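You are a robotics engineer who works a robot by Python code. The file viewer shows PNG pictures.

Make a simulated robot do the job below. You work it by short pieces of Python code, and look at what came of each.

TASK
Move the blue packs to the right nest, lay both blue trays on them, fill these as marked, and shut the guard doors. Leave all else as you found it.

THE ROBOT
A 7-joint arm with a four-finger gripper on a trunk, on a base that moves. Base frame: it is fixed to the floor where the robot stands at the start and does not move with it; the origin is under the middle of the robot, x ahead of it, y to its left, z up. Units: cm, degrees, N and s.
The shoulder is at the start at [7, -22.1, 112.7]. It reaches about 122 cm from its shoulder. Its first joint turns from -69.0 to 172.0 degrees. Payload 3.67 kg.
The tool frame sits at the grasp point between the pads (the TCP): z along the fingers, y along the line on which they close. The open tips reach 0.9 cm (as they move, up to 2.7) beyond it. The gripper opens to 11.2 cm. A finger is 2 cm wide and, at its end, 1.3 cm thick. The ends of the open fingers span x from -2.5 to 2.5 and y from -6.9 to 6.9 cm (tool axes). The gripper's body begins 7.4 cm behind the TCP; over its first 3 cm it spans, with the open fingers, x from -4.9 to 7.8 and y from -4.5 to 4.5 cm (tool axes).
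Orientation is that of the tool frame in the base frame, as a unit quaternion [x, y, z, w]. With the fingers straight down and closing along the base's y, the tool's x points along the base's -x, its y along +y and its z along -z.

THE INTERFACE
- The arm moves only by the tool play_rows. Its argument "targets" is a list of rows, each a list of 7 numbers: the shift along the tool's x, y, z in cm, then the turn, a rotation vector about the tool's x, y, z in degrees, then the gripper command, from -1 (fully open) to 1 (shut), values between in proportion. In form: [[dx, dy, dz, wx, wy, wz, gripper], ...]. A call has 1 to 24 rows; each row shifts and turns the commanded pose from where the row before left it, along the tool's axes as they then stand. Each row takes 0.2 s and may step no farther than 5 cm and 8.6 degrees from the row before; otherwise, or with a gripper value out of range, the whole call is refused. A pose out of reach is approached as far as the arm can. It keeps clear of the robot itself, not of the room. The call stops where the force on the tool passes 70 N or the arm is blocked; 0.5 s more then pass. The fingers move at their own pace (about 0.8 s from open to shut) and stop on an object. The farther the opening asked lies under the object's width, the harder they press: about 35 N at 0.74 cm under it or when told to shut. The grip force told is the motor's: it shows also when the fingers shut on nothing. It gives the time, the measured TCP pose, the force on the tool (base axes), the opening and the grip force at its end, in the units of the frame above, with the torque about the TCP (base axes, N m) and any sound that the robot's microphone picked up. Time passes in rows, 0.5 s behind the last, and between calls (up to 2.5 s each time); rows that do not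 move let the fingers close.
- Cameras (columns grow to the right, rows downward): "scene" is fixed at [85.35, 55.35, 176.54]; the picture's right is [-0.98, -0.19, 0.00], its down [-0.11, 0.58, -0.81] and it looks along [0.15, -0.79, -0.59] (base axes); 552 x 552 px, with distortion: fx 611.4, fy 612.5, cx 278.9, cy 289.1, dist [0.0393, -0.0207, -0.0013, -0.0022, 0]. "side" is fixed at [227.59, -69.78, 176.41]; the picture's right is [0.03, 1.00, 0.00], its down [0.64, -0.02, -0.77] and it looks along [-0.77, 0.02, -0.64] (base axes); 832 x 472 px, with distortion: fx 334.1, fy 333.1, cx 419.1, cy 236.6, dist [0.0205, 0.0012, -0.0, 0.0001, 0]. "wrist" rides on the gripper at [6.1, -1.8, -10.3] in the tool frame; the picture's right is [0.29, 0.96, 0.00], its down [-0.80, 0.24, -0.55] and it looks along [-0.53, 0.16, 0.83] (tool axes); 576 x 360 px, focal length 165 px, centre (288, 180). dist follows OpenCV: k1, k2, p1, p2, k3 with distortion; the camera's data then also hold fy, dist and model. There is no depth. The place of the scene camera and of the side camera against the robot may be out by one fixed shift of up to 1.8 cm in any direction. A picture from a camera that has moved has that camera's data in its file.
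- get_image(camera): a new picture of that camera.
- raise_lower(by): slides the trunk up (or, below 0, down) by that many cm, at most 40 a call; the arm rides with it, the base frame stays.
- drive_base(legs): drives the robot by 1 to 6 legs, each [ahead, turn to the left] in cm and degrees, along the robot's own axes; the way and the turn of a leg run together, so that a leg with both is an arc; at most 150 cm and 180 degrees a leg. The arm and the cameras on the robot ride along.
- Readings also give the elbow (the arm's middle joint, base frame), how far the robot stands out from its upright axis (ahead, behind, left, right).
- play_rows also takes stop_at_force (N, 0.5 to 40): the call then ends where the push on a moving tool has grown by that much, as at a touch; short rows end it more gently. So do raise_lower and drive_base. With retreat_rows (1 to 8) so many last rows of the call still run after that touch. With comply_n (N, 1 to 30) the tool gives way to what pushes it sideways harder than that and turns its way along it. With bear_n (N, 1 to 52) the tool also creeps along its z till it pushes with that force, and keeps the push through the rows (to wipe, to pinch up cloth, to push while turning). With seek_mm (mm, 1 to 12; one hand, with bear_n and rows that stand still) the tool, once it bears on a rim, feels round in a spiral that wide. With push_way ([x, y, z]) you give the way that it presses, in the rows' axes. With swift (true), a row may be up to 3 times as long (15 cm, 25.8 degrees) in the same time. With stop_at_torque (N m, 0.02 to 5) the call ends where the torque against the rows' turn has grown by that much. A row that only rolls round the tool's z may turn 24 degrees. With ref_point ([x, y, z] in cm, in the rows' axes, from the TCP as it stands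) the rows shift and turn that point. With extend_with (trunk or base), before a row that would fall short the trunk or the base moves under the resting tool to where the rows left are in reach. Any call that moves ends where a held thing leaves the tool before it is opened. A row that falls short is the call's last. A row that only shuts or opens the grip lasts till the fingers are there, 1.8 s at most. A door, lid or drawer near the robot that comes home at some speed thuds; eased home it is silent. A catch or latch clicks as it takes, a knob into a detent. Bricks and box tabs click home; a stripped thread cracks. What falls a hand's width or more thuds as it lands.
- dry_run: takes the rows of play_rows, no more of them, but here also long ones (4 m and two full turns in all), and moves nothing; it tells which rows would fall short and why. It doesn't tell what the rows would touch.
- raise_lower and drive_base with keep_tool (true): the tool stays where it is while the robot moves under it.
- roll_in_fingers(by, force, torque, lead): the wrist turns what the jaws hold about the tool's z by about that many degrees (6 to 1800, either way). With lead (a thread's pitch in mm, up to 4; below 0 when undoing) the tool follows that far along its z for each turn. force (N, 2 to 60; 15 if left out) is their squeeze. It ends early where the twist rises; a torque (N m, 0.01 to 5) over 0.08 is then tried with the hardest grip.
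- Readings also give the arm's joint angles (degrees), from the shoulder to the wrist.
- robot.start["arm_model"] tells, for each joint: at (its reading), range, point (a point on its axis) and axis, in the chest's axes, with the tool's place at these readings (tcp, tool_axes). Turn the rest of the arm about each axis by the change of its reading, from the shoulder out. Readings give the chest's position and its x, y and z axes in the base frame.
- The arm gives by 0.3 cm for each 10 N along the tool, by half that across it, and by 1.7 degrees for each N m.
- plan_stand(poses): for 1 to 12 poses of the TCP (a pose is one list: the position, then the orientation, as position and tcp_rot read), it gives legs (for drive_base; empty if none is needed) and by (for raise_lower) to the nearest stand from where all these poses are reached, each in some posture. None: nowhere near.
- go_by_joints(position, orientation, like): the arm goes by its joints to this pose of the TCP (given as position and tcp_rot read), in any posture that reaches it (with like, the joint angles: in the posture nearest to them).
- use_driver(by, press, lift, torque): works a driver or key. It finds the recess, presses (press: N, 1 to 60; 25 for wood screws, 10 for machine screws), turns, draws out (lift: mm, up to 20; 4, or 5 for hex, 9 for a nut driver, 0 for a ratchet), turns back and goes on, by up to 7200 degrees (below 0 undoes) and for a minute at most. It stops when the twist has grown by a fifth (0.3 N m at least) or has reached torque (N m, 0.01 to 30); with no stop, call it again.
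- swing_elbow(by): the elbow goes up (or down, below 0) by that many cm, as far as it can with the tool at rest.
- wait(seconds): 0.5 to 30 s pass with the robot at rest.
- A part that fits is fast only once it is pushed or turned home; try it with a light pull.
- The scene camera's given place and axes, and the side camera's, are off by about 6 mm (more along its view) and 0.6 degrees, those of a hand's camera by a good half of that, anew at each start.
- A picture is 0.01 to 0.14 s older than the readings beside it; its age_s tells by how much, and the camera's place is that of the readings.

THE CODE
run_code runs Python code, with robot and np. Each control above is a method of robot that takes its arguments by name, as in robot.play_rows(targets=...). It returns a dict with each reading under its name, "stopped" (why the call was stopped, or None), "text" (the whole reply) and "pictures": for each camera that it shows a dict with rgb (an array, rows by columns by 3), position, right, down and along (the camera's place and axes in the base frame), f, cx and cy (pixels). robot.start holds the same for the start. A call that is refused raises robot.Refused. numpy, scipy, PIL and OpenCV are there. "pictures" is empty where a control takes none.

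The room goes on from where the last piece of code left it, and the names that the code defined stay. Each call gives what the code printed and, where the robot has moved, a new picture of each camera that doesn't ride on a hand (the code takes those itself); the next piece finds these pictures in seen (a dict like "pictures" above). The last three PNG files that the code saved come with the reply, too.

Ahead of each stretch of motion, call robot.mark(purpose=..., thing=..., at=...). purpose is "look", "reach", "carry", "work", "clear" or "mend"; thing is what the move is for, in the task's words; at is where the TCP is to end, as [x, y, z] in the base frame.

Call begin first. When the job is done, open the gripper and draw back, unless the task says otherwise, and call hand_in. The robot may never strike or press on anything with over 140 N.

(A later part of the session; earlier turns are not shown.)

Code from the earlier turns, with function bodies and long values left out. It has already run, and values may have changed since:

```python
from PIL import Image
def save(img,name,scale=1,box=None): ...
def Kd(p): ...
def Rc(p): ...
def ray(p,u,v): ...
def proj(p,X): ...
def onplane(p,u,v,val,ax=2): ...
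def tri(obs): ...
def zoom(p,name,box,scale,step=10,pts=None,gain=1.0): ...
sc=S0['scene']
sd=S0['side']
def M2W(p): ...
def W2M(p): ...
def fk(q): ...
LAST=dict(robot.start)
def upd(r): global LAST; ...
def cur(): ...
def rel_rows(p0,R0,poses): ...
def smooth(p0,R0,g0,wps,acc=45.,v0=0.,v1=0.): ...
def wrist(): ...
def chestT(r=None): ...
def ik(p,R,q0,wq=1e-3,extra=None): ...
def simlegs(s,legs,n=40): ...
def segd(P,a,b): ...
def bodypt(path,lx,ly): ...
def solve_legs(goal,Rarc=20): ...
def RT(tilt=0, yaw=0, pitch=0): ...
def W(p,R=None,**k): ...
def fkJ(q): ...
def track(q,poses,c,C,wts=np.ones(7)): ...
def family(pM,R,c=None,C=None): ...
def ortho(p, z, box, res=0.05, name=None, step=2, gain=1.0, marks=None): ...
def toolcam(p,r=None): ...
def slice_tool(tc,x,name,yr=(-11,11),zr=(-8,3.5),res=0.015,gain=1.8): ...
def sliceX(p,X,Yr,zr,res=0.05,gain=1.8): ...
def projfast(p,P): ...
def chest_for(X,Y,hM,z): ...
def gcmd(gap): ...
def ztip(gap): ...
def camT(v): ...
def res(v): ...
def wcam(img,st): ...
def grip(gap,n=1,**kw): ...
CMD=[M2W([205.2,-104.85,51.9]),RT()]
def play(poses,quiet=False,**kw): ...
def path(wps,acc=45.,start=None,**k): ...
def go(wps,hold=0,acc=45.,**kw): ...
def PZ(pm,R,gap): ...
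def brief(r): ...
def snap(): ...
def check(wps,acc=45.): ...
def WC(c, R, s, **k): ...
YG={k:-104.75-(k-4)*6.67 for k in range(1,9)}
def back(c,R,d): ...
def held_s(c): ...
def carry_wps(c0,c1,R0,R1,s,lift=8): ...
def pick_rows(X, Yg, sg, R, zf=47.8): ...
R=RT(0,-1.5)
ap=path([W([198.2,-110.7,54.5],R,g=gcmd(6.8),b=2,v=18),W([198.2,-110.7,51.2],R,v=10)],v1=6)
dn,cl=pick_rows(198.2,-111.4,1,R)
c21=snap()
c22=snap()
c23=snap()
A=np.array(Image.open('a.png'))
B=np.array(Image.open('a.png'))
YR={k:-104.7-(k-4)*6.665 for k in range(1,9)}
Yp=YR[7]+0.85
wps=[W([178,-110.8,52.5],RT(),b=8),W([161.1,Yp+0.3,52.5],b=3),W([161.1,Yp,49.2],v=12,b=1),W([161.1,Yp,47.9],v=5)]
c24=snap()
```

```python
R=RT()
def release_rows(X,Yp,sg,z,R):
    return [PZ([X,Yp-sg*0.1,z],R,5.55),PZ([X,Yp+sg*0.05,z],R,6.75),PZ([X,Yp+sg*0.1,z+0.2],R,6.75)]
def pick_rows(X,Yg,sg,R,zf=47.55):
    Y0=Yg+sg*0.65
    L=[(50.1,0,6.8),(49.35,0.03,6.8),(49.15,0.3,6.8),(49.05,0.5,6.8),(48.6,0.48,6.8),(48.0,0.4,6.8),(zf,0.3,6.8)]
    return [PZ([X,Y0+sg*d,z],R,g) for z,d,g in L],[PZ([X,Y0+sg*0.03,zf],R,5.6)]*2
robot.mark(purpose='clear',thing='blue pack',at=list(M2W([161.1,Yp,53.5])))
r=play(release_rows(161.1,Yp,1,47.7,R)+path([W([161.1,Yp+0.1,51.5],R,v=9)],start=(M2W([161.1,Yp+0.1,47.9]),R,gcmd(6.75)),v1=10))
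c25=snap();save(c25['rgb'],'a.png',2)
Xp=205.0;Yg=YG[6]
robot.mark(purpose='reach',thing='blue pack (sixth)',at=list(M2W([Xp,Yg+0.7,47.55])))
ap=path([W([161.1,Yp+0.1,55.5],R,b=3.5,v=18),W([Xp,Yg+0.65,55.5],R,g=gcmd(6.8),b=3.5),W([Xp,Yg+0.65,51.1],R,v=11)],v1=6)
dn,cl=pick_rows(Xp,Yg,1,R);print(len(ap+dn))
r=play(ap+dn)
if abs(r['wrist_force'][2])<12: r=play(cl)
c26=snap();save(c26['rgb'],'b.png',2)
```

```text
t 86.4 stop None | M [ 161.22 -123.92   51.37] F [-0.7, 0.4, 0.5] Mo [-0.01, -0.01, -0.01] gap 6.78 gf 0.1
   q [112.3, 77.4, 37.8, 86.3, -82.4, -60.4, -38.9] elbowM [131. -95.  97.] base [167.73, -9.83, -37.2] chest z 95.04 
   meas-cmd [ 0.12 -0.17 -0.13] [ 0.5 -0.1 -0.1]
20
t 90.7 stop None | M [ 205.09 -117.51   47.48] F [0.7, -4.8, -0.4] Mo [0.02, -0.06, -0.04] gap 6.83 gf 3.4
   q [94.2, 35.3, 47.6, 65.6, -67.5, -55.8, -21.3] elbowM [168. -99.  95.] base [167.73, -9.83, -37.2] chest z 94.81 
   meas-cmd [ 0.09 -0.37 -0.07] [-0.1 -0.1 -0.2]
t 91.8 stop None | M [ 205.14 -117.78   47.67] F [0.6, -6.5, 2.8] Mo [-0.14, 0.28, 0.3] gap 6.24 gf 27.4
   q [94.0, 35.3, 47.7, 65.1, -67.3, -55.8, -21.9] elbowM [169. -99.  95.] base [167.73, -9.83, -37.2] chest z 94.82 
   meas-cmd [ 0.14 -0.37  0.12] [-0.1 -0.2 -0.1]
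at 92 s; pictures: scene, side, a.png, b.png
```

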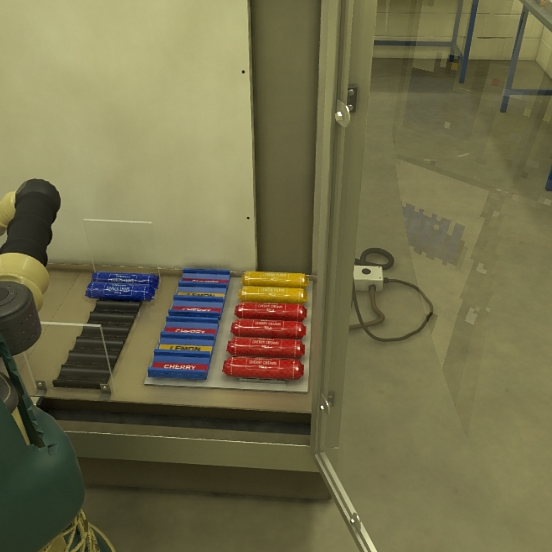

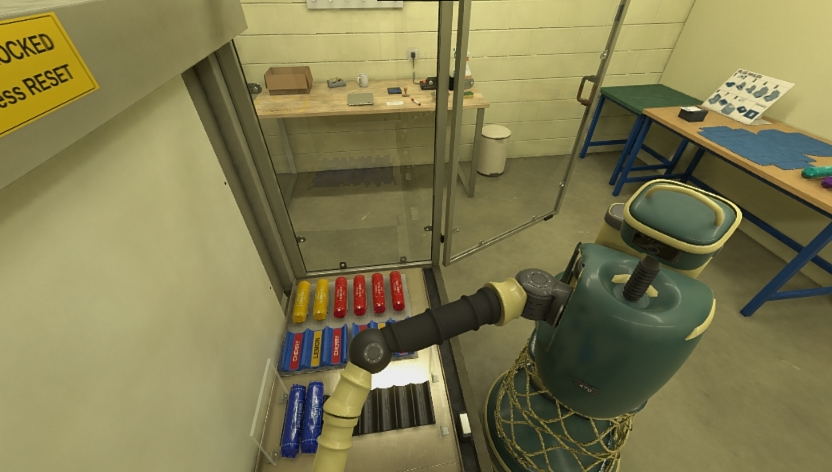

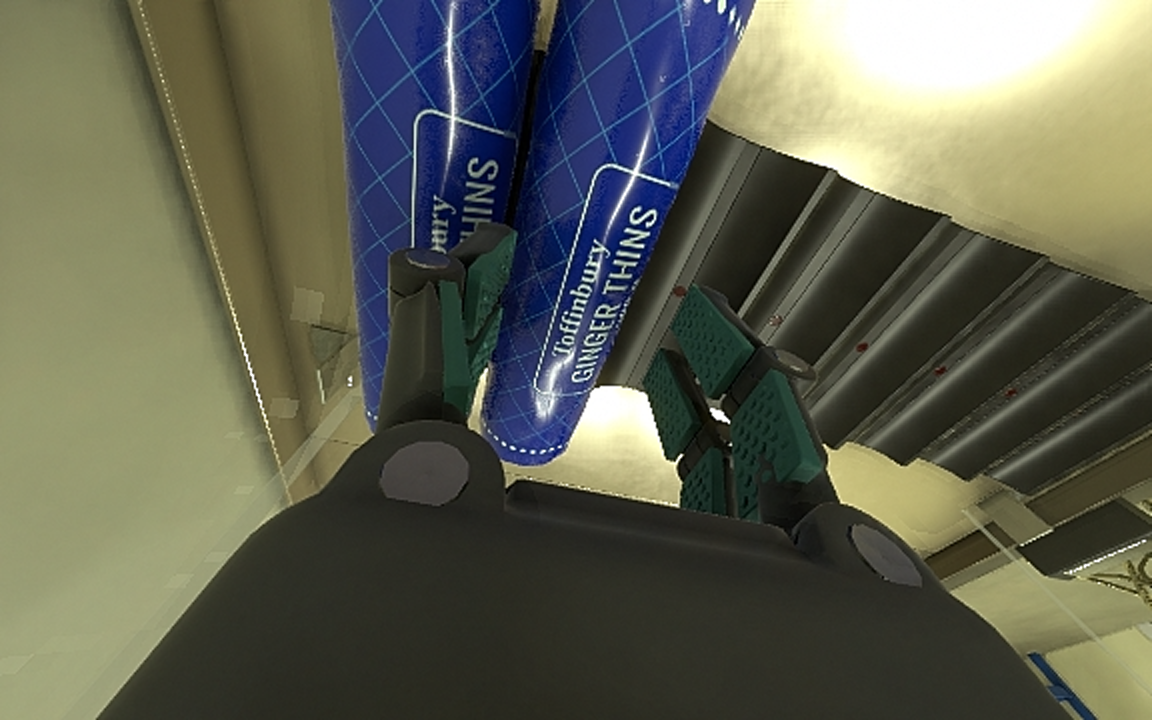

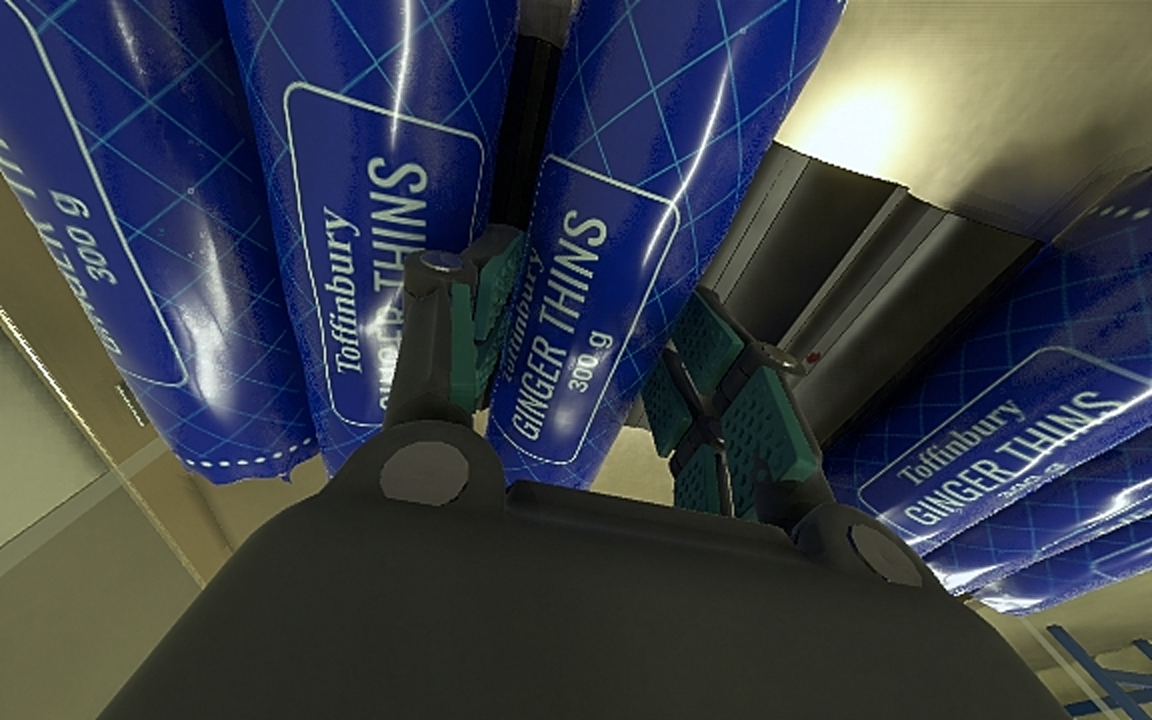

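```python
CMD[0]=CMD[0]+M2W([0.12,-0.1,0])
XR=160.9
def cm(): return W2M(CMD[0])
def ok(r): return r['stopped'] is None and not any('reach' in k for k in r)
def carry_blue(k,sg,via=()):
    p=cm();Yp=YR[k]+sg*0.8;R=RT()
    robot.mark(purpose='carry',thing='blue pack (to the right nest)',at=list(M2W([XR,Yp,47.75])))
    wps=[W([p[0],p[1],52.4],R,b=3,v=12)]+list(via)+[W([XR,Yp+sg*0.2,52.4],R,b=3),W([XR,Yp,49.2],v=12,b=1),W([XR,Yp-sg*0.05,47.75],v=5)]
    assert check(wps)
    r=go(wps);assert ok(r) and r['finger_gap']>6.0 and r['wrist_force'][2]<8
    robot.mark(purpose='clear',thing='blue pack',at=list(M2W([XR,Yp,48])))
    r=play([PZ([XR,Yp+sg*0.05,47.75],R,6.75),PZ([XR,Yp+sg*0.1,48.0],R,6.75)]);assert ok(r)
def fetch_blue(k,Xp,sg):
    p=cm();Yg=YG[k];R=RT()
    robot.mark(purpose='reach',thing='blue pack',at=list(M2W([Xp,Yg+sg*0.7,47.55])))
    wps=[W([p[0],p[1],55.5],R,b=3.5,v=14),W([Xp,Yg+sg*0.65,55.5],R,g=gcmd(6.8),b=3.5),W([Xp,Yg+sg*0.65,51.1],R,v=11)]
    assert check(wps)
    dn,cl=pick_rows(Xp,Yg,sg,R);ps=path(wps,v1=6)+dn;print(len(ps))
    r=play(ps);assert ok(r) and r['wrist_force'][2]<12
    r=play(cl);assert ok(r) and r['finger_gap']>6.12
carry_blue(6,1)
fetch_blue(7,205.05,1)
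c27=snap();save(c27['rgb'],'a.png',2)
```

```text
model: n 15 q [115.  80.  31.  95. -88. -56. -31.] err 0.0 elbow [129. -93.  97.] min z 96 | dry: every row is in reach
t 95.5 stop None | M [ 160.73 -117.5    47.71] F [0.2, -3.4, 0.3] Mo [-0.07, -0.14, -0.24] gap 6.24 gf 27.5
   q [116.9, 80.6, 31.0, 96.1, -89.4, -57.5, -30.1] elbowM [129. -93.  96.] base [167.72, -9.83, -37.2] chest z 94.68 
   meas-cmd [-0.17 -0.22 -0.04] [ 0.2 -0.2 -0.2]
t 96.4 stop None | M [ 161.07 -117.28   48.13] F [0.8, -3.0, 0.8] Mo [-0.09, -0.02, -0.09] gap 6.73 gf 1.2
   q [116.6, 80.7, 31.0, 95.7, -88.9, -56.9, -31.0] elbowM [129. -93.  96.] base [167.73, -9.83, -37.2] chest z 94.68 
   meas-cmd [ 0.17 -0.15  0.13] [-0.1 -0.3  0.1]
model: n 15 q [ 93.  34.  49.  54. -62. -61. -31.] err 0.0 elbow [170. -99.  95.] min z 95 | dry: every row is in reach
22
t 101.4 stop None | M [ 204.82 -124.05   47.74] F [1.4, -7.9, 1.9] Mo [0.08, -0.14, -0.06] gap 6.84 gf 5.4
   q [89.8, 32.8, 50.2, 51.7, -63.1, -59.3, -31.7] elbowM [171. -99.  93.] base [167.73, -9.83, -37.2] chest z 95.01 
   meas-cmd [-0.23 -0.24  0.19] [-0.6 -0.3 -0.1]
t 102.0 stop None | M [ 205.   -124.3    47.61] F [-1.0, -6.0, 3.8] Mo [-0.13, -0.09, -0.01] gap 6.3 gf 21.0
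   q [89.4, 32.5, 50.5, 50.6, -62.5, -59.9, -32.6] elbowM [171. -99.  92.] base [167.72, -9.83, -37.2] chest z 95.02 
   meas-cmd [-0.05 -0.22  0.06] [-0.1 -0.1 -0.1]
at 103 s; pictures: scene, side, a.png
```

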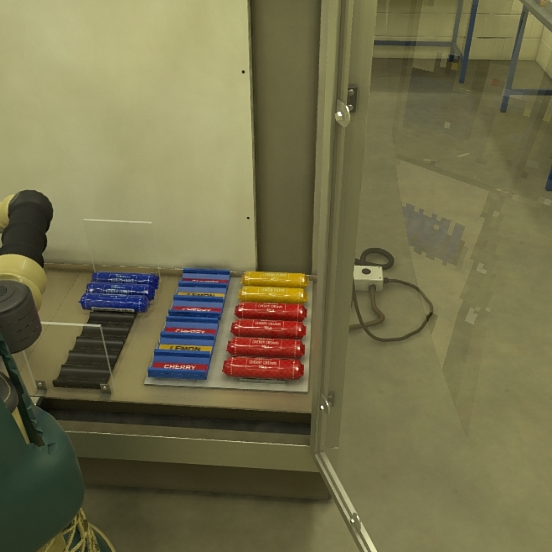

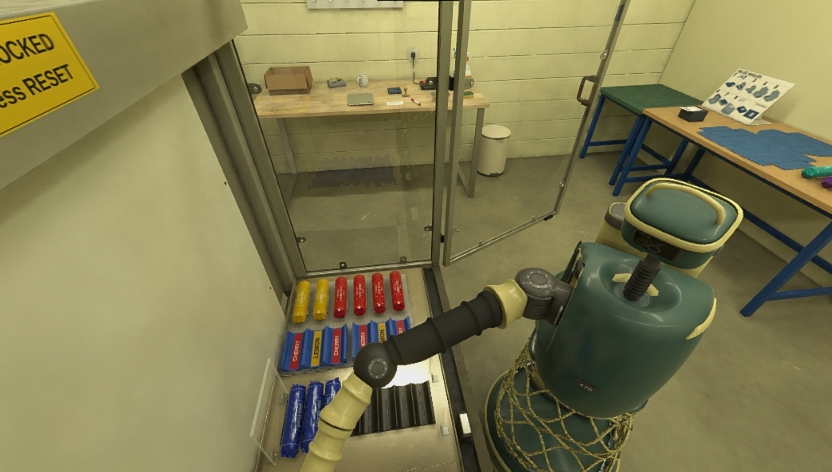

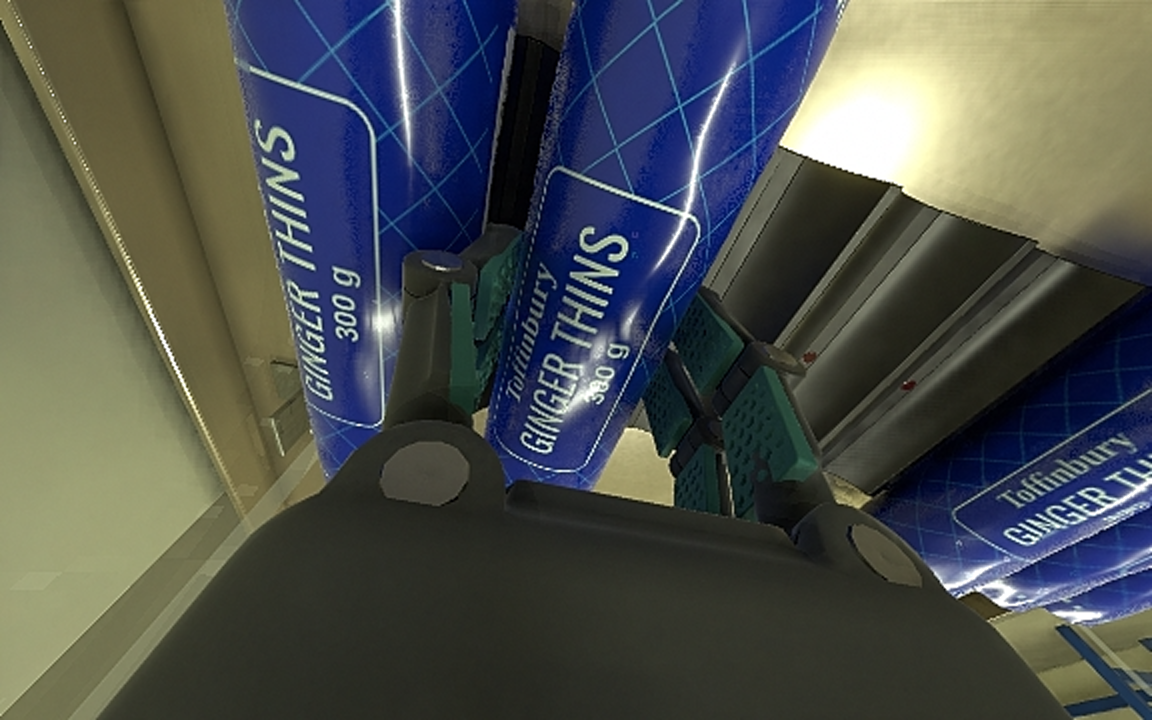

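```python
carry_blue(5,1)
p=cm();R8=RT(-10);S8=1.65;c=[205.1,YG[8]+0.3,46.0]
robot.mark(purpose='reach',thing='blue pack (by the back plate)',at=list(WC(c,R8,S8)['p']))
wps=[W([p[0],p[1],55.5],RT(),b=3.5,v=14),WC(back(c,R8,8),R8,S8,g=gcmd(6.9),b=3.5),WC(back(c,R8,3),R8,S8,v=12,b=1),WC(c,R8,S8,v=5)]
assert check(wps)
r=go(wps);assert ok(r) and np.abs(r['wrist_force']).max()<12
r=play([(CMD[0],CMD[1],gcmd(5.6))])
c28=snap();save(c28['rgb'],'a.png',2)
```

```text
model: n 15 q [120.  86.  29. 105. -97. -59. -24.] err 0.0 elbow [125. -91.  95.] min z 93 | dry: every row is in reach
t 106.0 stop None | M [ 160.98 -110.63   47.79] F [-0.3, -1.9, -1.5] Mo [-0.05, -0.1, -0.13] gap 6.3 gf 27.6
   q [121.2, 86.0, 28.4, 105.6, -97.1, -60.2, -22.8] elbowM [124. -91.  95.] base [167.72, -9.83, -37.2] chest z 94.78 
   meas-cmd [ 0.08 -0.02  0.04] [ 0.2 -0.1 -0.2]
t 106.8 stop None | M [ 161.05 -110.54   48.09] F [0.9, -2.2, 0.0] Mo [0.01, -0.06, -0.01] gap 6.77 gf 2.3
   q [121.2, 86.5, 28.4, 105.4, -97.0, -60.0, -23.6] elbowM [124. -91.  95.] base [167.73, -9.83, -37.2] chest z 94.71 
   meas-cmd [ 0.15 -0.08  0.09] [-0.2 -0.1 -0.1]
model: n 18 q [ 88.  30.  50.  42. -68. -56. -34.] err 0.0 elbow [173. -98.  90.] min z 90 | dry: every row is in reach
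t 111.4 stop None | M [ 205.12 -130.81   47.46] F [0.5, -0.9, 0.6] Mo [-0.05, -0.02, 0.02] gap 6.84 gf 0.6
   q [87.4, 29.8, 49.7, 42.0, -67.3, -56.0, -33.7] elbowM [173. -98.  90.] base [167.73, -9.83, -37.2] chest z 94.82 
   meas-cmd [ 0.02  0.04 -0.16] [ 0.2 -0.  -0.1]
t 112.1 stop None | M [ 205.03 -130.88   47.52] F [0.6, -3.1, 2.1] Mo [-0.05, 0.0, -0.01] gap 6.26 gf 27.5
   q [87.5, 29.8, 49.7, 42.0, -67.3, -56.0, -33.7] elbowM [173. -98.  90.] base [167.72, -9.83, -37.2] chest z 94.82 {'mean force': [0.09, -1.63, 1.43]}
   meas-cmd [-0.07 -0.04 -0.1 ] [ 0.2 -0.  -0.2]
at 112 s; pictures: scene, side, a.png
```

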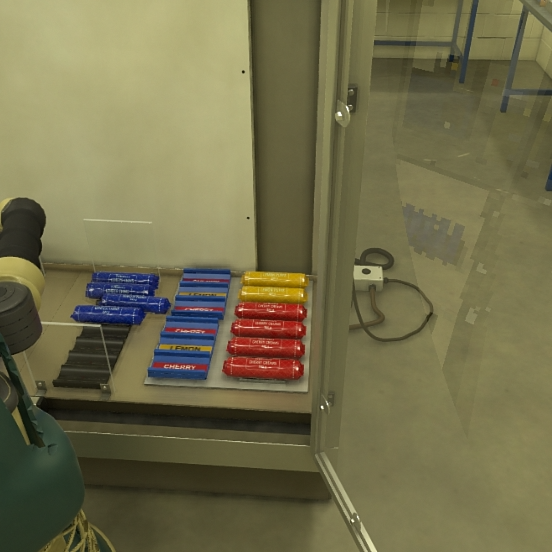

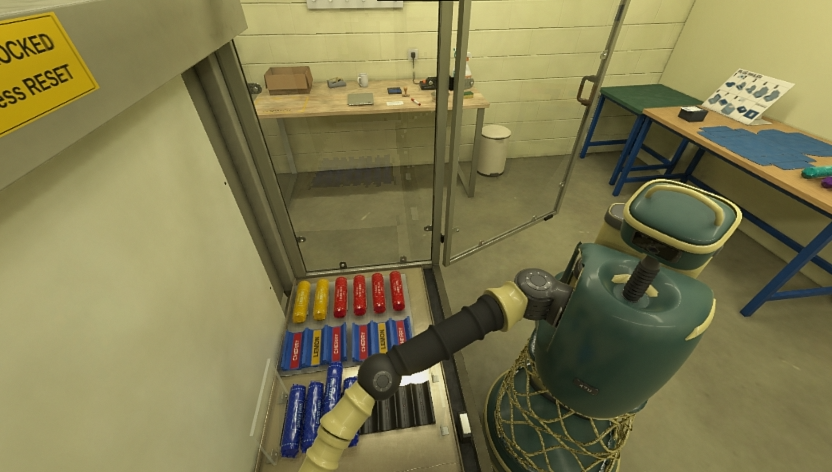

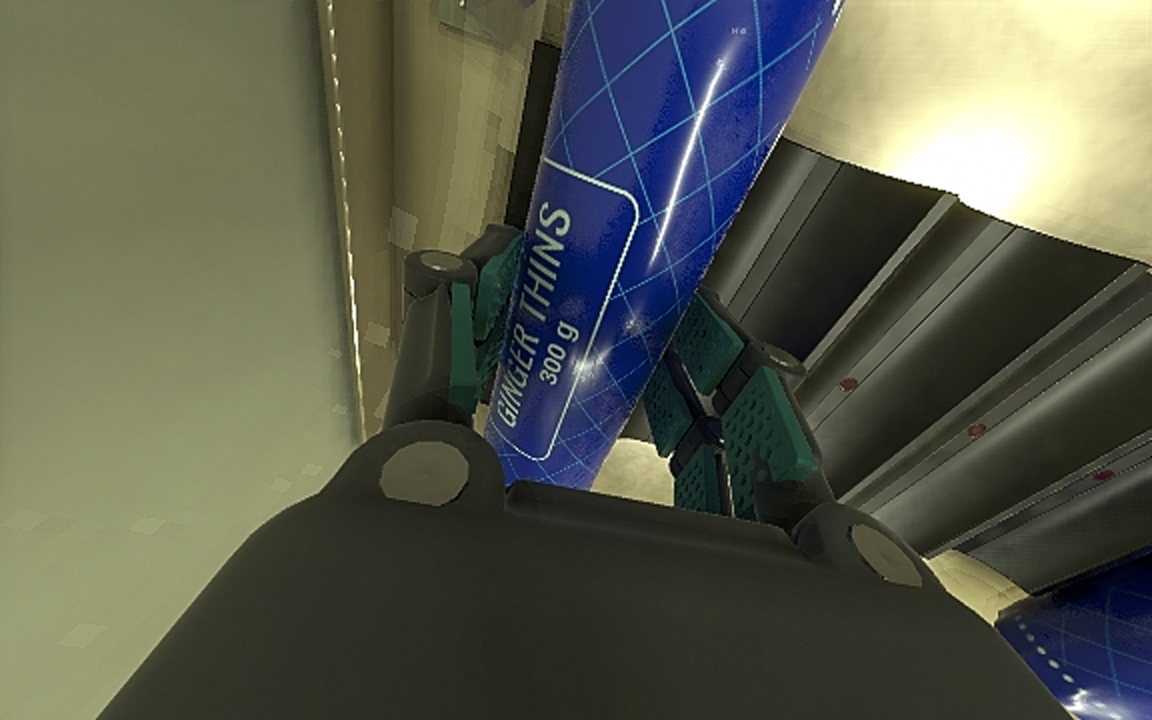

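```python
sc1=seen['scene'];sd1=seen['side']
zoom(sc,'a.png',(60,255,250,395),4);A=np.array(Image.open('a.png'))
zoom(sc1,'a.png',(60,255,250,395),4);B=np.array(Image.open('a.png'))
Image.fromarray(np.hstack([A,B])).save('a.png')
zoom(sd,'b.png',(265,310,400,472),5);A=np.array(Image.open('b.png'))
zoom(sd1,'b.png',(265,310,400,472),5);B=np.array(Image.open('b.png'))
Image.fromarray(np.hstack([A,B])).save('b.png')
ortho(sd1,47,(115,180,-145,-78),0.07,'c.png',step=2);
```

```text
at 112 s; pictures: a.png, b.png, c.png
```

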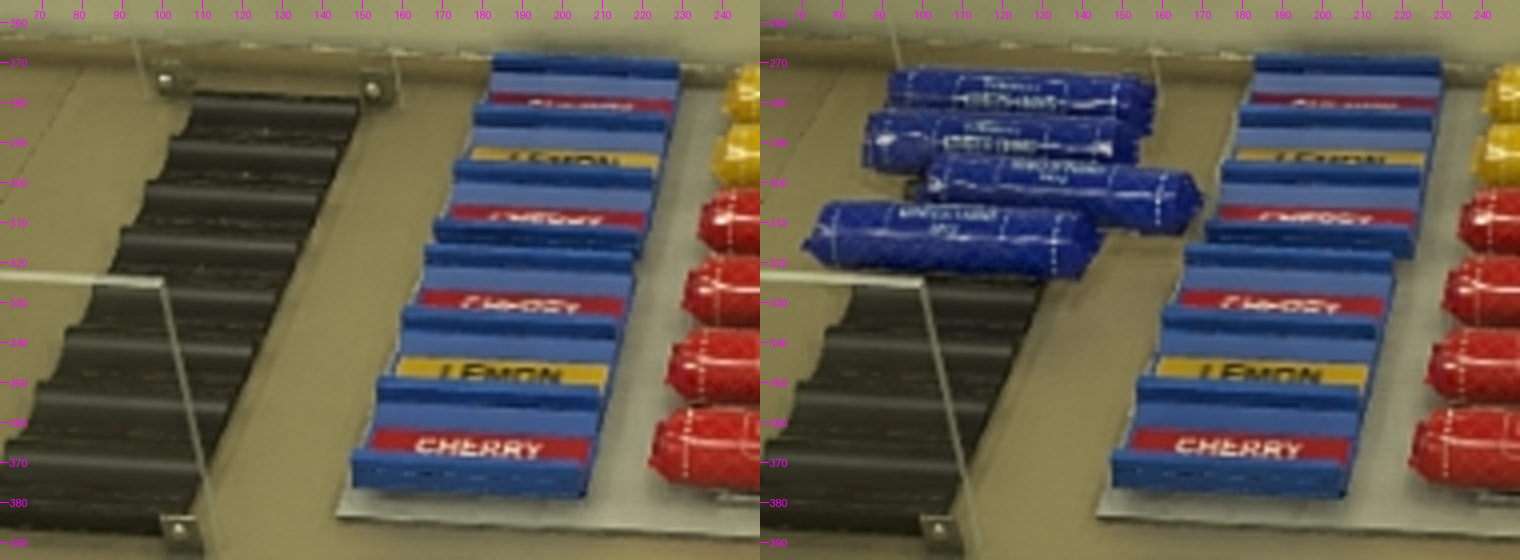

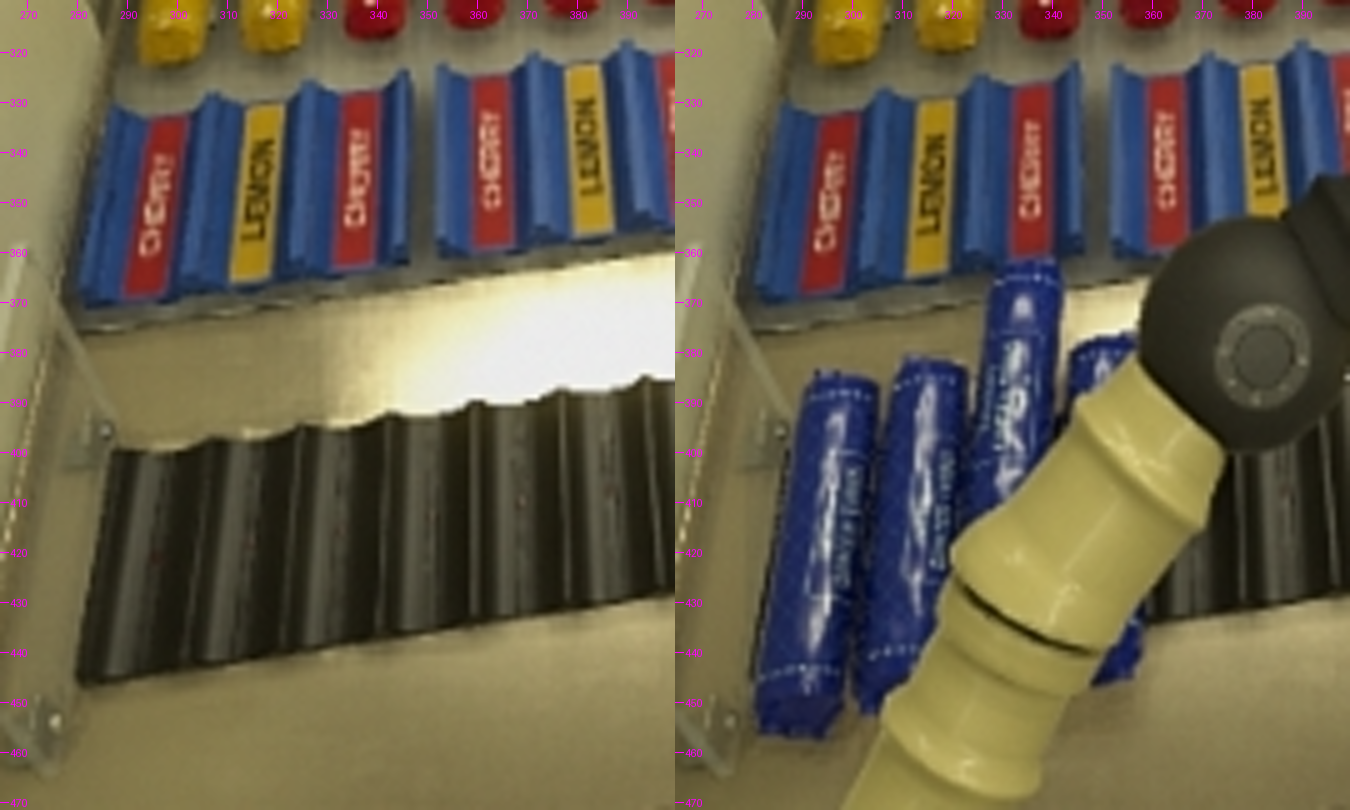

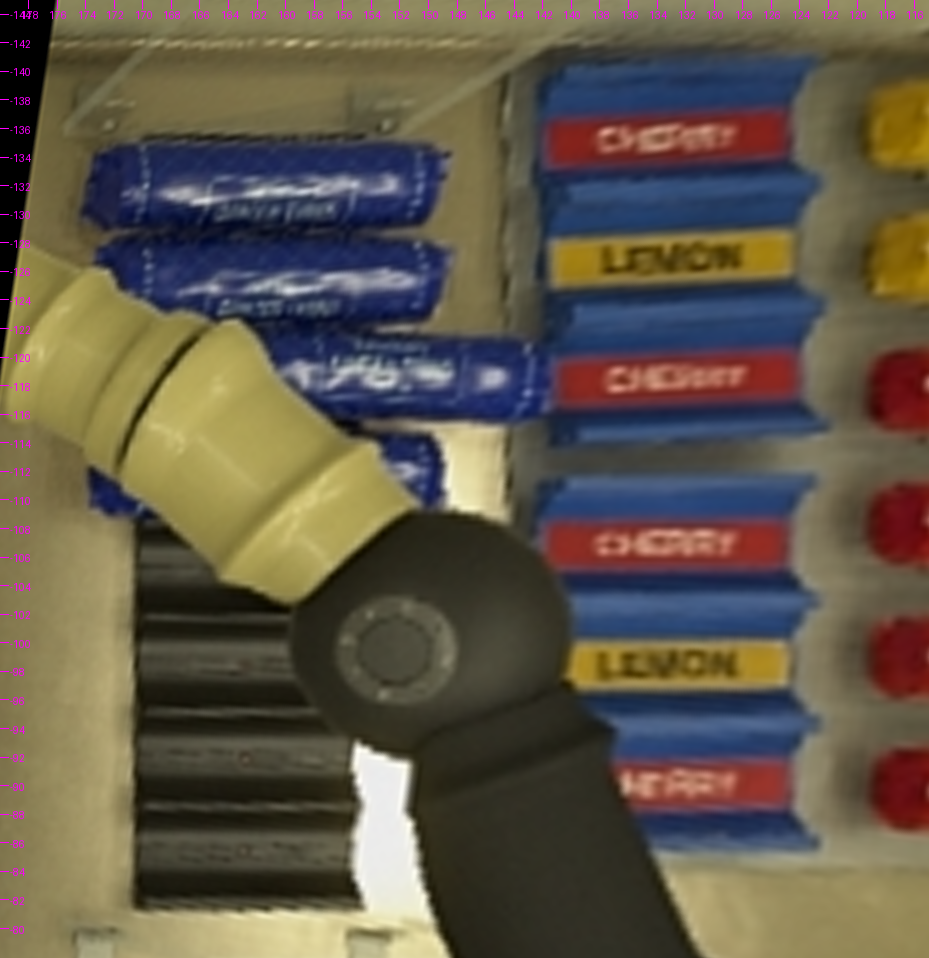

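```python
LEFT={1:205.45,2:204.9,3:205.05};RIGHT={8:160.9,7:160.9,6:153.2,5:160.9}
def obstacles(): return [(x,YG[k],46.0) for k,x in LEFT.items()]+[(x,YR[k],46.0) for k,x in RIGHT.items()]
def clearance(poses,s,obs=None):
    m=(99,None)
    for P,R,_ in poses:
        c=W2M(P+R.apply([0,0,s]))
        for o in (obs or obstacles()):
            dx=max(0,abs(c[0]-o[0])-24.5);dr=np.hypot(c[1]-o[1],c[2]-o[2])-6.3
            d=np.hypot(dx,max(dr,0)) if dx>0 else dr
            if d<m[0]: m=(round(d,2),c.round(1))
    return m
R1=RT(10);c0=[205.1,YG[8]+0.3,46.0];c1=[XR,YR[1]-0.25,46.08]
robot.mark(purpose='carry',thing='blue pack (to the right nest)',at=list(WC(c1,R1,S8)['p']))
wps=[WC(back(c0,R8,9.3),R8,S8,b=4,v=14),WC(back(c1,R1,9.3),R1,S8,b=4),WC(back(c1,R1,2),R1,S8,v=12,b=1),WC(c1,R1,S8,v=5)]
print(clearance(path(wps),S8));check(wps)
```

```text
(np.float64(3.07), array([ 184.4, -109.4,   55.2]))
model: n 22 q [ 129.  104.   21.  132. -108.  -75.   -9.] err 0.0 elbow [116. -81.  85.] min z 84 | dry: every row is in reach
at 112 s; pictures: scene, side
```

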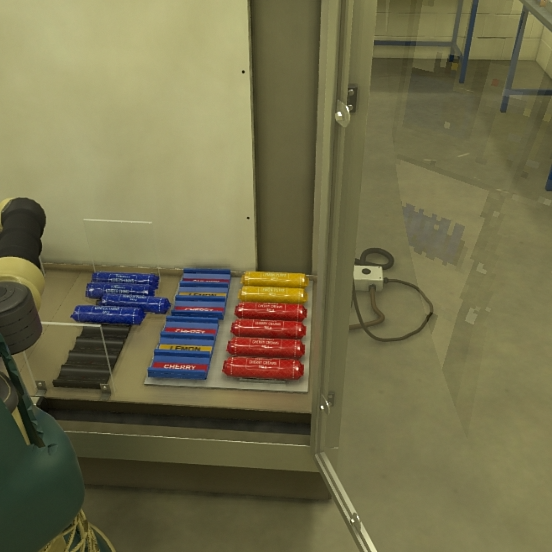

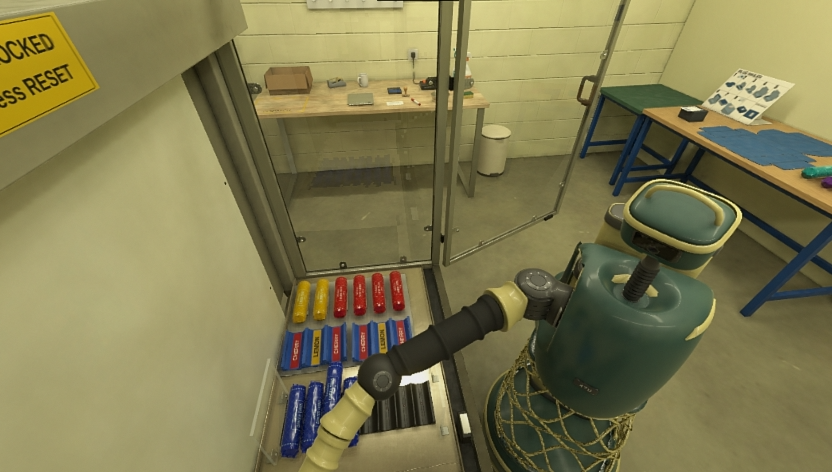

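```python
def arm_clear(q,c,C):
    p,R,pts=fk(q);P=np.array([W2M(c+C@x) for x in pts])
    seg=np.vstack([np.linspace(P[1],P[3],12),np.linspace(P[3],P[4],5),np.linspace(P[4],P[5],12)])
    m=99
    for X0,X1 in ((148.7,173.1),(193.1,217.5)):
        for Yp in (-79.25,-136.85):
            d=np.sqrt(np.maximum(0,np.maximum(X0-seg[:,0],seg[:,0]-X1))**2+(seg[:,1]-Yp)**2+np.maximum(0,seg[:,2]-68.3)**2).min();m=min(m,d)
    post=np.hypot(np.maximum(0,seg[:,0]-92),np.maximum(0,np.abs(seg[:,1]+66)-3)).min()
    return round(m,1),round(post,1)
def swung(q,dz,c,C):
    p,R,pts=fk(q);z0=pts[3][2];qq=np.array(q,float)
    for t in np.linspace(0,1,8)[1:]: qq,e=ik(p,R,qq,extra=lambda q,pts:[0.2*(pts[3][2]-z0-dz*t)])
    return qq
c,C=chestT()
seq=[(c1,R1,S8),([137,-118,46],RT(),2.5),([146,-118,46],RT(),2.5),([205,YG[3],46],RT(),1.5),([XR,YR[2],46],RT(),1.5),([205,YG[2],46],RT(),1.5),([XR,YR[3],46],RT(),1.5),([205,YG[1],46],R1,1.6),([XR,YR[4],48],RT(),1.5)]
def emul(q,seq,P,R,c,C):
    for cc,RR,s in seq:
        e=WC(cc,RR,s);ps=smooth(P,R,0,[dict(p=P+[0,0,9],b=4),dict(p=e['p']+[0,0,9],R=RR,b=4),e])
        o=track(q,ps,c,C);q=o[-1][0];P,R=e['p'],RR
        print('  ',np.round(cc),q.round(0),round(max(x[1] for x in o),1),W2M(o[-1][2]).round(0),arm_clear(q,c,C))
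    return q
for dz in (0,5,8):
    q=swung(np.array(LAST['joint angles']),dz,c,C);print(dz,q.round(0),W2M(c+C@fk(q)[2][3]).round(0))
    emul(q,seq,CMD[0],CMD[1],c,C)
```

```text
0 [ 88.  30.  50.  42. -67. -56. -34.] [173. -98.  90.]
   [161. -85.  46.] [ 128.  104.   21.  131. -108.  -74.   -9.] 0.0 [116. -81.  85.] (np.float64(9.7), np.float64(27.0))
   [ 137 -118   46] [ 129.  110.   39.   90. -103.  -77.  -56.] 0.0 [114. -77.  83.] (np.float64(22.3), np.float64(23.6))
   [ 146 -118   46] [129. 101.  31.  93. -99. -70. -46.] 0.0 [117. -83.  87.] (np.float64(19.2), np.float64(29.0))
   [205. -98.  46.] [100.  36.  44.  93. -82. -50.   7.] 0.0 [168. -99. 100.] (np.float64(18.9), np.float64(65.5))
   [161. -91.  46.] [ 131.  104.   20.  129. -117.  -74.   -9.] 0.0 [116. -81.  85.] (np.float64(11.3), np.float64(27.1))
   [205. -91.  46.] [102.  34.  42. 100. -86. -48.  17.] 0.0 [170. -99. 101.] (np.float64(12.2), np.float64(65.5))
   [161. -98.  46.] [ 137.  102.   17.  121. -112.  -72.  -15.] 0.0 [118. -83.  86.] (np.float64(16.3), np.float64(29.6))
   [205. -85.  46.] [102.  33.  43. 103. -75. -46.  12.] 0.0 [170. -98. 101.] (np.float64(9.7), np.float64(65.5))
   [ 161. -105.   48.] [ 142.   97.   14.  114. -106.  -71.  -20.] 0.0 [120. -86.  88.] (np.float64(21.9), np.float64(32.5))
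5 [ 95.  17.   7.  42. -19. -45. -48.] [182. -94.  95.]
   [161. -85.  46.] [126.  33. -22. 132. -33.   3. -50.] 0.0 [162. -95. 117.] (np.float64(9.9), np.float64(65.2))
   [ 137 -118   46] [150.  65. -37.  90. -42. -30. -74.] 0.0 [132. -92. 111.] (np.float64(22.3), np.float64(46.3))
   [ 146 -118   46] [140.  59. -26.  93. -42. -27. -66.] 0.0 [138. -95. 112.] (np.float64(19.2), np.float64(52.5))
   [205. -98.  46.] [114.   8.   6.  93. -22. -22. -28.] 0.0 [187. -87. 113.] (np.float64(18.7), np.float64(65.5))
   [161. -91.  46.] [124.  27. -25. 129. -37.  12. -43.] 0.0 [167. -94. 117.] (np.float64(12.2), np.float64(65.5))
   [205. -91.  46.] [116.   2.   5. 100. -20. -17. -24.] 0.0 [190. -83. 115.] (np.float64(12.2), np.float64(65.5))
   [161. -98.  46.] [127.  34. -24. 121. -39.   1. -45.] 0.0 [161. -95. 118.] (np.float64(18.8), np.float64(65.2))
   [205. -85.  46.] [115.   8.  12. 103. -19. -22. -26.] 0.0 [187. -86. 114.] (np.float64(9.7), np.float64(65.5))
   [ 161. -105.   48.] [132.  39. -22. 114. -40. -10. -48.] 0.0 [155. -95. 119.] (np.float64(25.7), np.float64(63.7))
8 [ 95.  14.  -1.  43.  -8. -44. -53.] [184. -93.  96.]
   [161. -85.  46.] [126.  34. -22. 132. -20.   2. -63.] 0.0 [161. -95. 117.] (np.float64(9.9), np.float64(65.1))
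   [ 137 -118   46] [144.  61. -36.  90. -30. -27. -82.] 0.0 [136. -94. 112.] (np.float64(22.3), np.float64(49.8))
   [ 146 -118   46] [136.  55. -28.  93. -28. -24. -76.] 0.0 [142. -96. 113.] (np.float64(19.2), np.float64(55.6))
   [205. -98.  46.] [115.   3.   1.  93.  -7. -21. -39.] 0.0 [189. -84. 113.] (np.float64(18.6), np.float64(65.5))
   [161. -91.  46.] [125.  30. -24. 129. -24.  10. -58.] 0.0 [165. -95. 118.] (np.float64(12.2), np.float64(65.5))
   [205. -91.  46.] [116.  -1.   2. 100.  -5. -16. -37.] 0.0 [192. -81. 115.] (np.float64(12.2), np.float64(65.5))
   [161. -98.  46.] [127.  34. -24. 121. -24.   1. -60.] 0.0 [161. -95. 118.] (np.float64(18.8), np.float64(65.1))
   [205. -85.  46.] [116.   3.   8. 103.  -4. -21. -38.] 0.0 [189. -84. 115.] (np.float64(9.7), np.float64(65.5))
   [ 161. -105.   48.] [131.  37. -23. 114. -25.  -8. -62.] 0.0 [157. -95. 119.] (np.float64(25.7), np.float64(64.3))
at 112 s; pictures: none, as the robot has not moved
```

```python
r=go(wps)
c29=snap();save(c29['rgb'],'a.png',2)
```

```text
t 117.6 stop None | M [160.7  -85.14  47.83] F [0.4, -0.6, -2.9] Mo [-0.01, -0.02, 0.0] gap 6.26 gf 27.6
   q [125.0, 102.1, 22.8, 131.5, -107.6, -72.4, -8.5] elbowM [116. -82.  87.] base [167.72, -9.83, -37.2] chest z 94.87 
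   meas-cmd [-0.2   0.1   0.13] [0.1 0.  0. ]
at 118 s; pictures: scene, side, a.png
```

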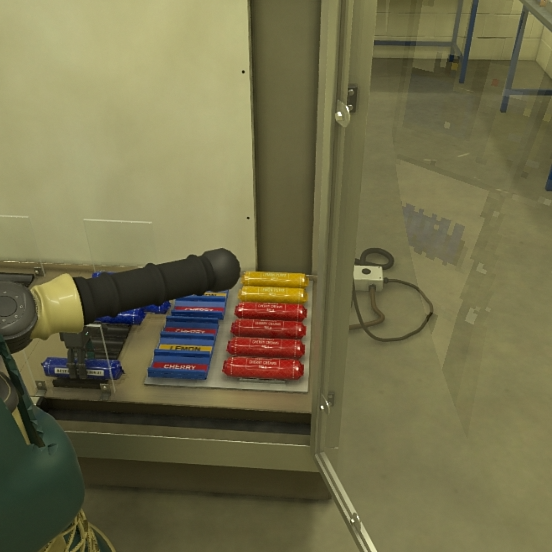

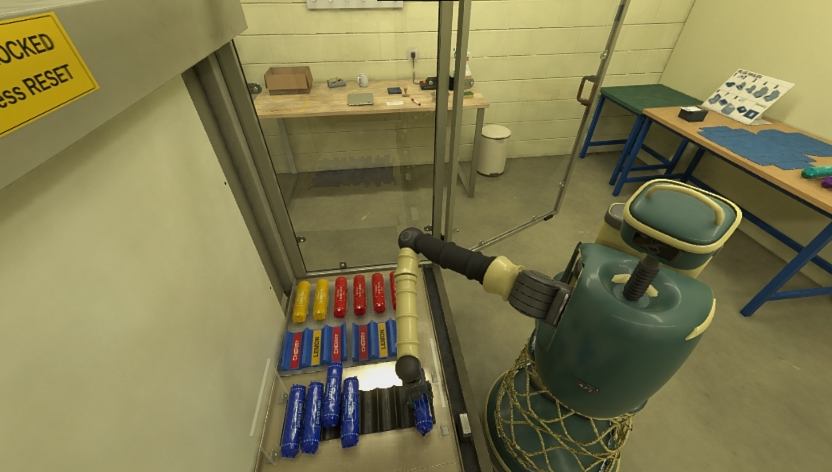

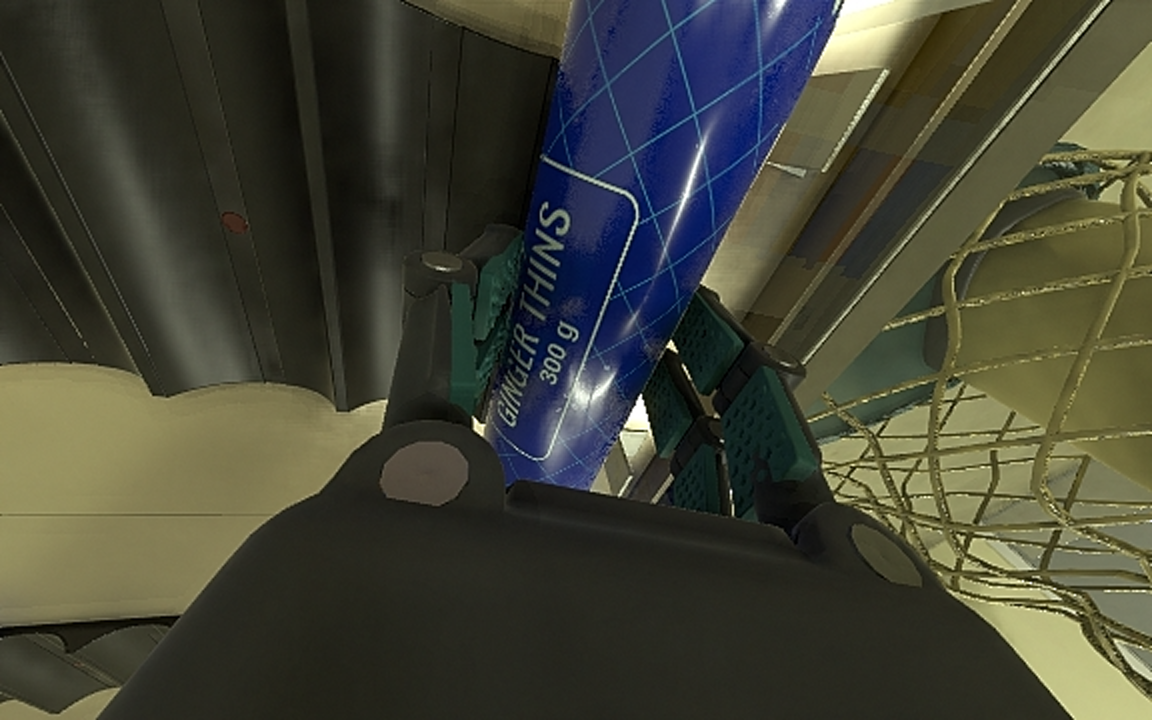

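```python
c1b=[XR,YR[1]-0.25,45.9];e=WC(c1b,R1,S8)
robot.mark(purpose='clear',thing='blue pack',at=list(e['p']))
r=play([(e['p'],R1,gcmd(5.6)),(e['p'],R1,gcmd(6.85))]);RIGHT[1]=160.9
robot.mark(purpose='mend',thing='blue pack that slid out of the row',at=list(M2W([144.5,-118,48.5])))
wps=[WC(back(c1b,R1,9),R1,S8,b=4,v=14),W([140,-112,57],RT(),g=gcmd(2.5),b=6),W([135.5,-118,55],RT(),g=gcmd(1.5))]
assert check(wps);r=go(wps)
c30=snap();save(c30['rgb'],'a.png',2);ortho(c30,46.0,(124,172,-142,-98),0.05,'b.png',step=2,gain=1.4);print(W2M(c30['position']))
```

```text
t 118.4 stop None | M [160.78 -85.24  47.56] F [-0.4, -0.1, -0.5] Mo [-0.01, -0.03, -0.01] gap 6.79 gf 0.0
   q [125.1, 101.7, 22.5, 131.3, -107.5, -72.0, -8.4] elbowM [117. -82.  87.] base [167.72, -9.83, -37.2] chest z 94.87 
   meas-cmd [-0.12 -0.    0.04] [0.2 0.  0. ]
model: n 14 q [ 125.  112.   50.   93. -103.  -84.  -58.] err 0.0 elbow [113. -76.  83.] min z 82 | dry: every row is in reach
t 123.5 stop None | M [ 135.65 -118.1    54.62] F [-0.1, 0.2, -0.5] Mo [0.0, 0.03, 0.0] gap 1.49 gf 0.1
   q [124.3, 112.2, 51.2, 94.8, -103.6, -84.5, -55.9] elbowM [113. -76.  83.] base [167.72, -9.84, -37.2] chest z 94.94 
   meas-cmd [ 0.15 -0.1  -0.38] [ 0.3 -0.1 -0. ]
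[ 129.91396773 -120.35957994   64.67468032]
at 124 s; pictures: scene, side, a.png, b.png
```

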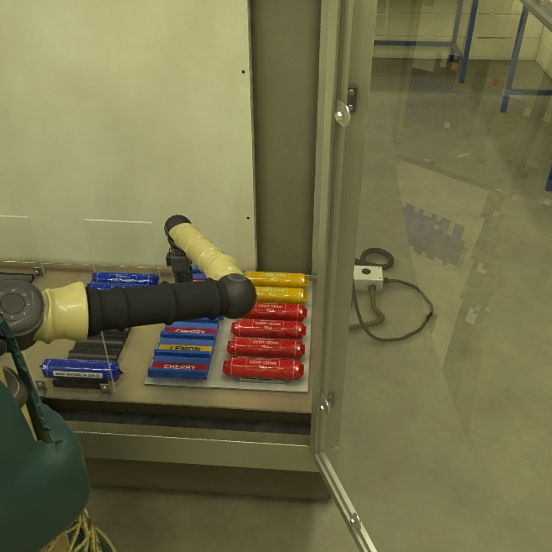

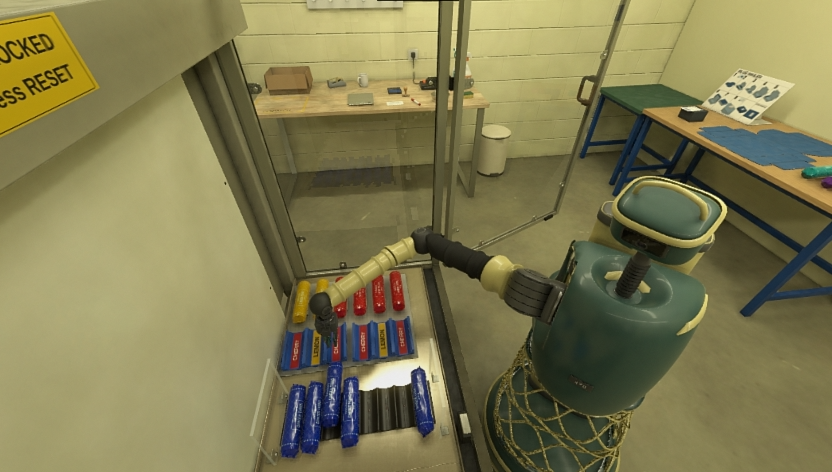

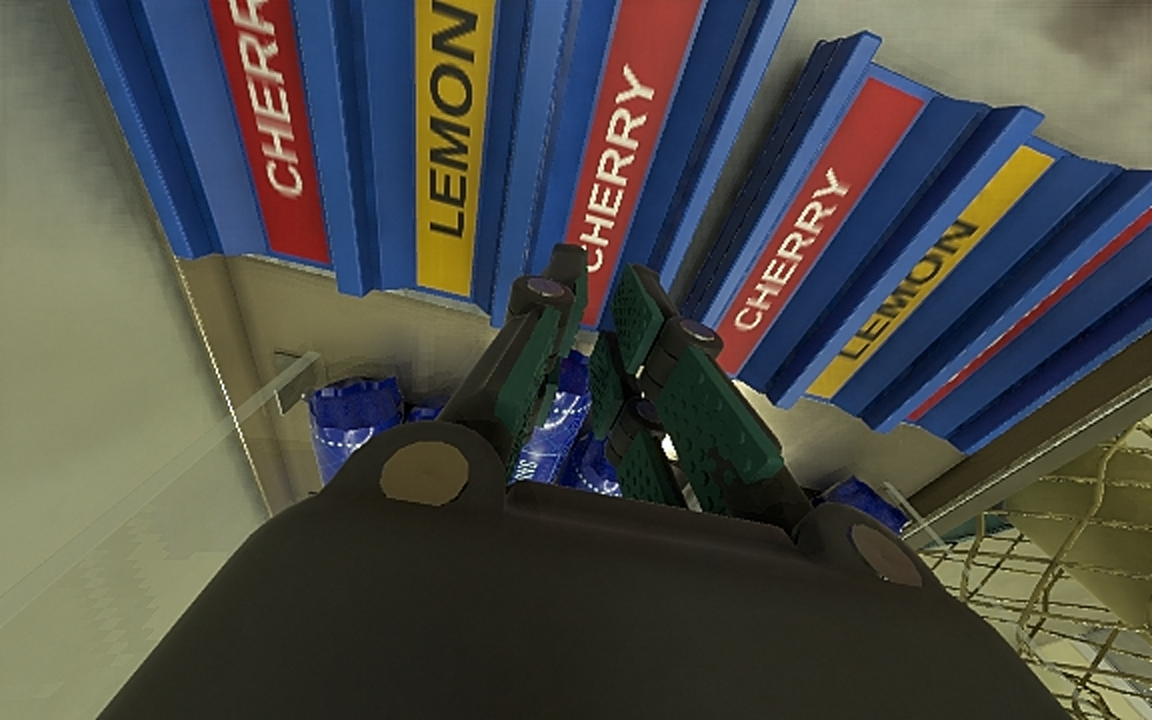

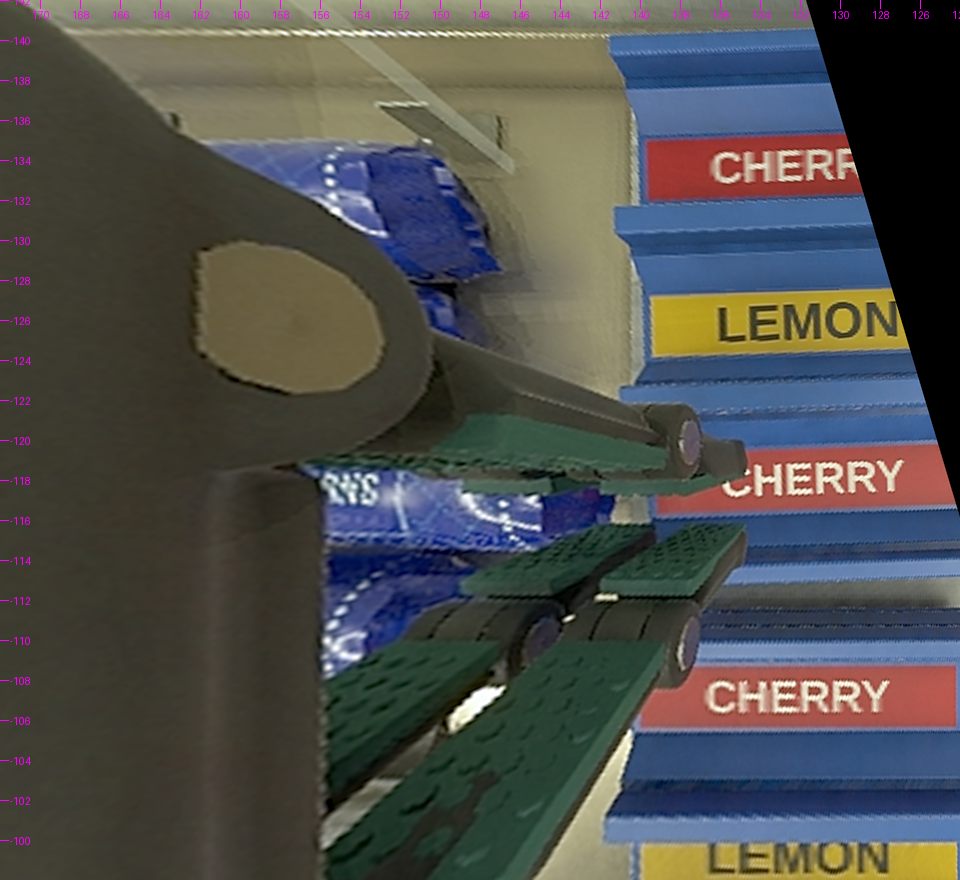

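```python
wps=[W([137.3,-117.9,49.1],RT(),b=1.5,v=12),W([146.4,-118.0,49.0],v=6)]
r=go(wps)
c31=snap();save(c31['rgb'],'a.png',2);ortho(c31,46.0,(138,172,-138,-100),0.04,'b.png',step=1,gain=1.4);
```

```text
t 126.1 stop None | M [ 146.35 -117.93   48.81] F [-0.3, -0.2, 0.0] Mo [0.02, -0.05, 0.01] gap 1.46 gf 0.0
   q [130.0, 101.6, 32.0, 95.1, -100.2, -72.5, -44.5] elbowM [117. -83.  87.] base [167.72, -9.83, -37.2] chest z 95.07 
   meas-cmd [-0.05  0.07 -0.19] [ 0.2  0.1 -0. ]
at 126 s; pictures: scene, side, a.png, b.png
```

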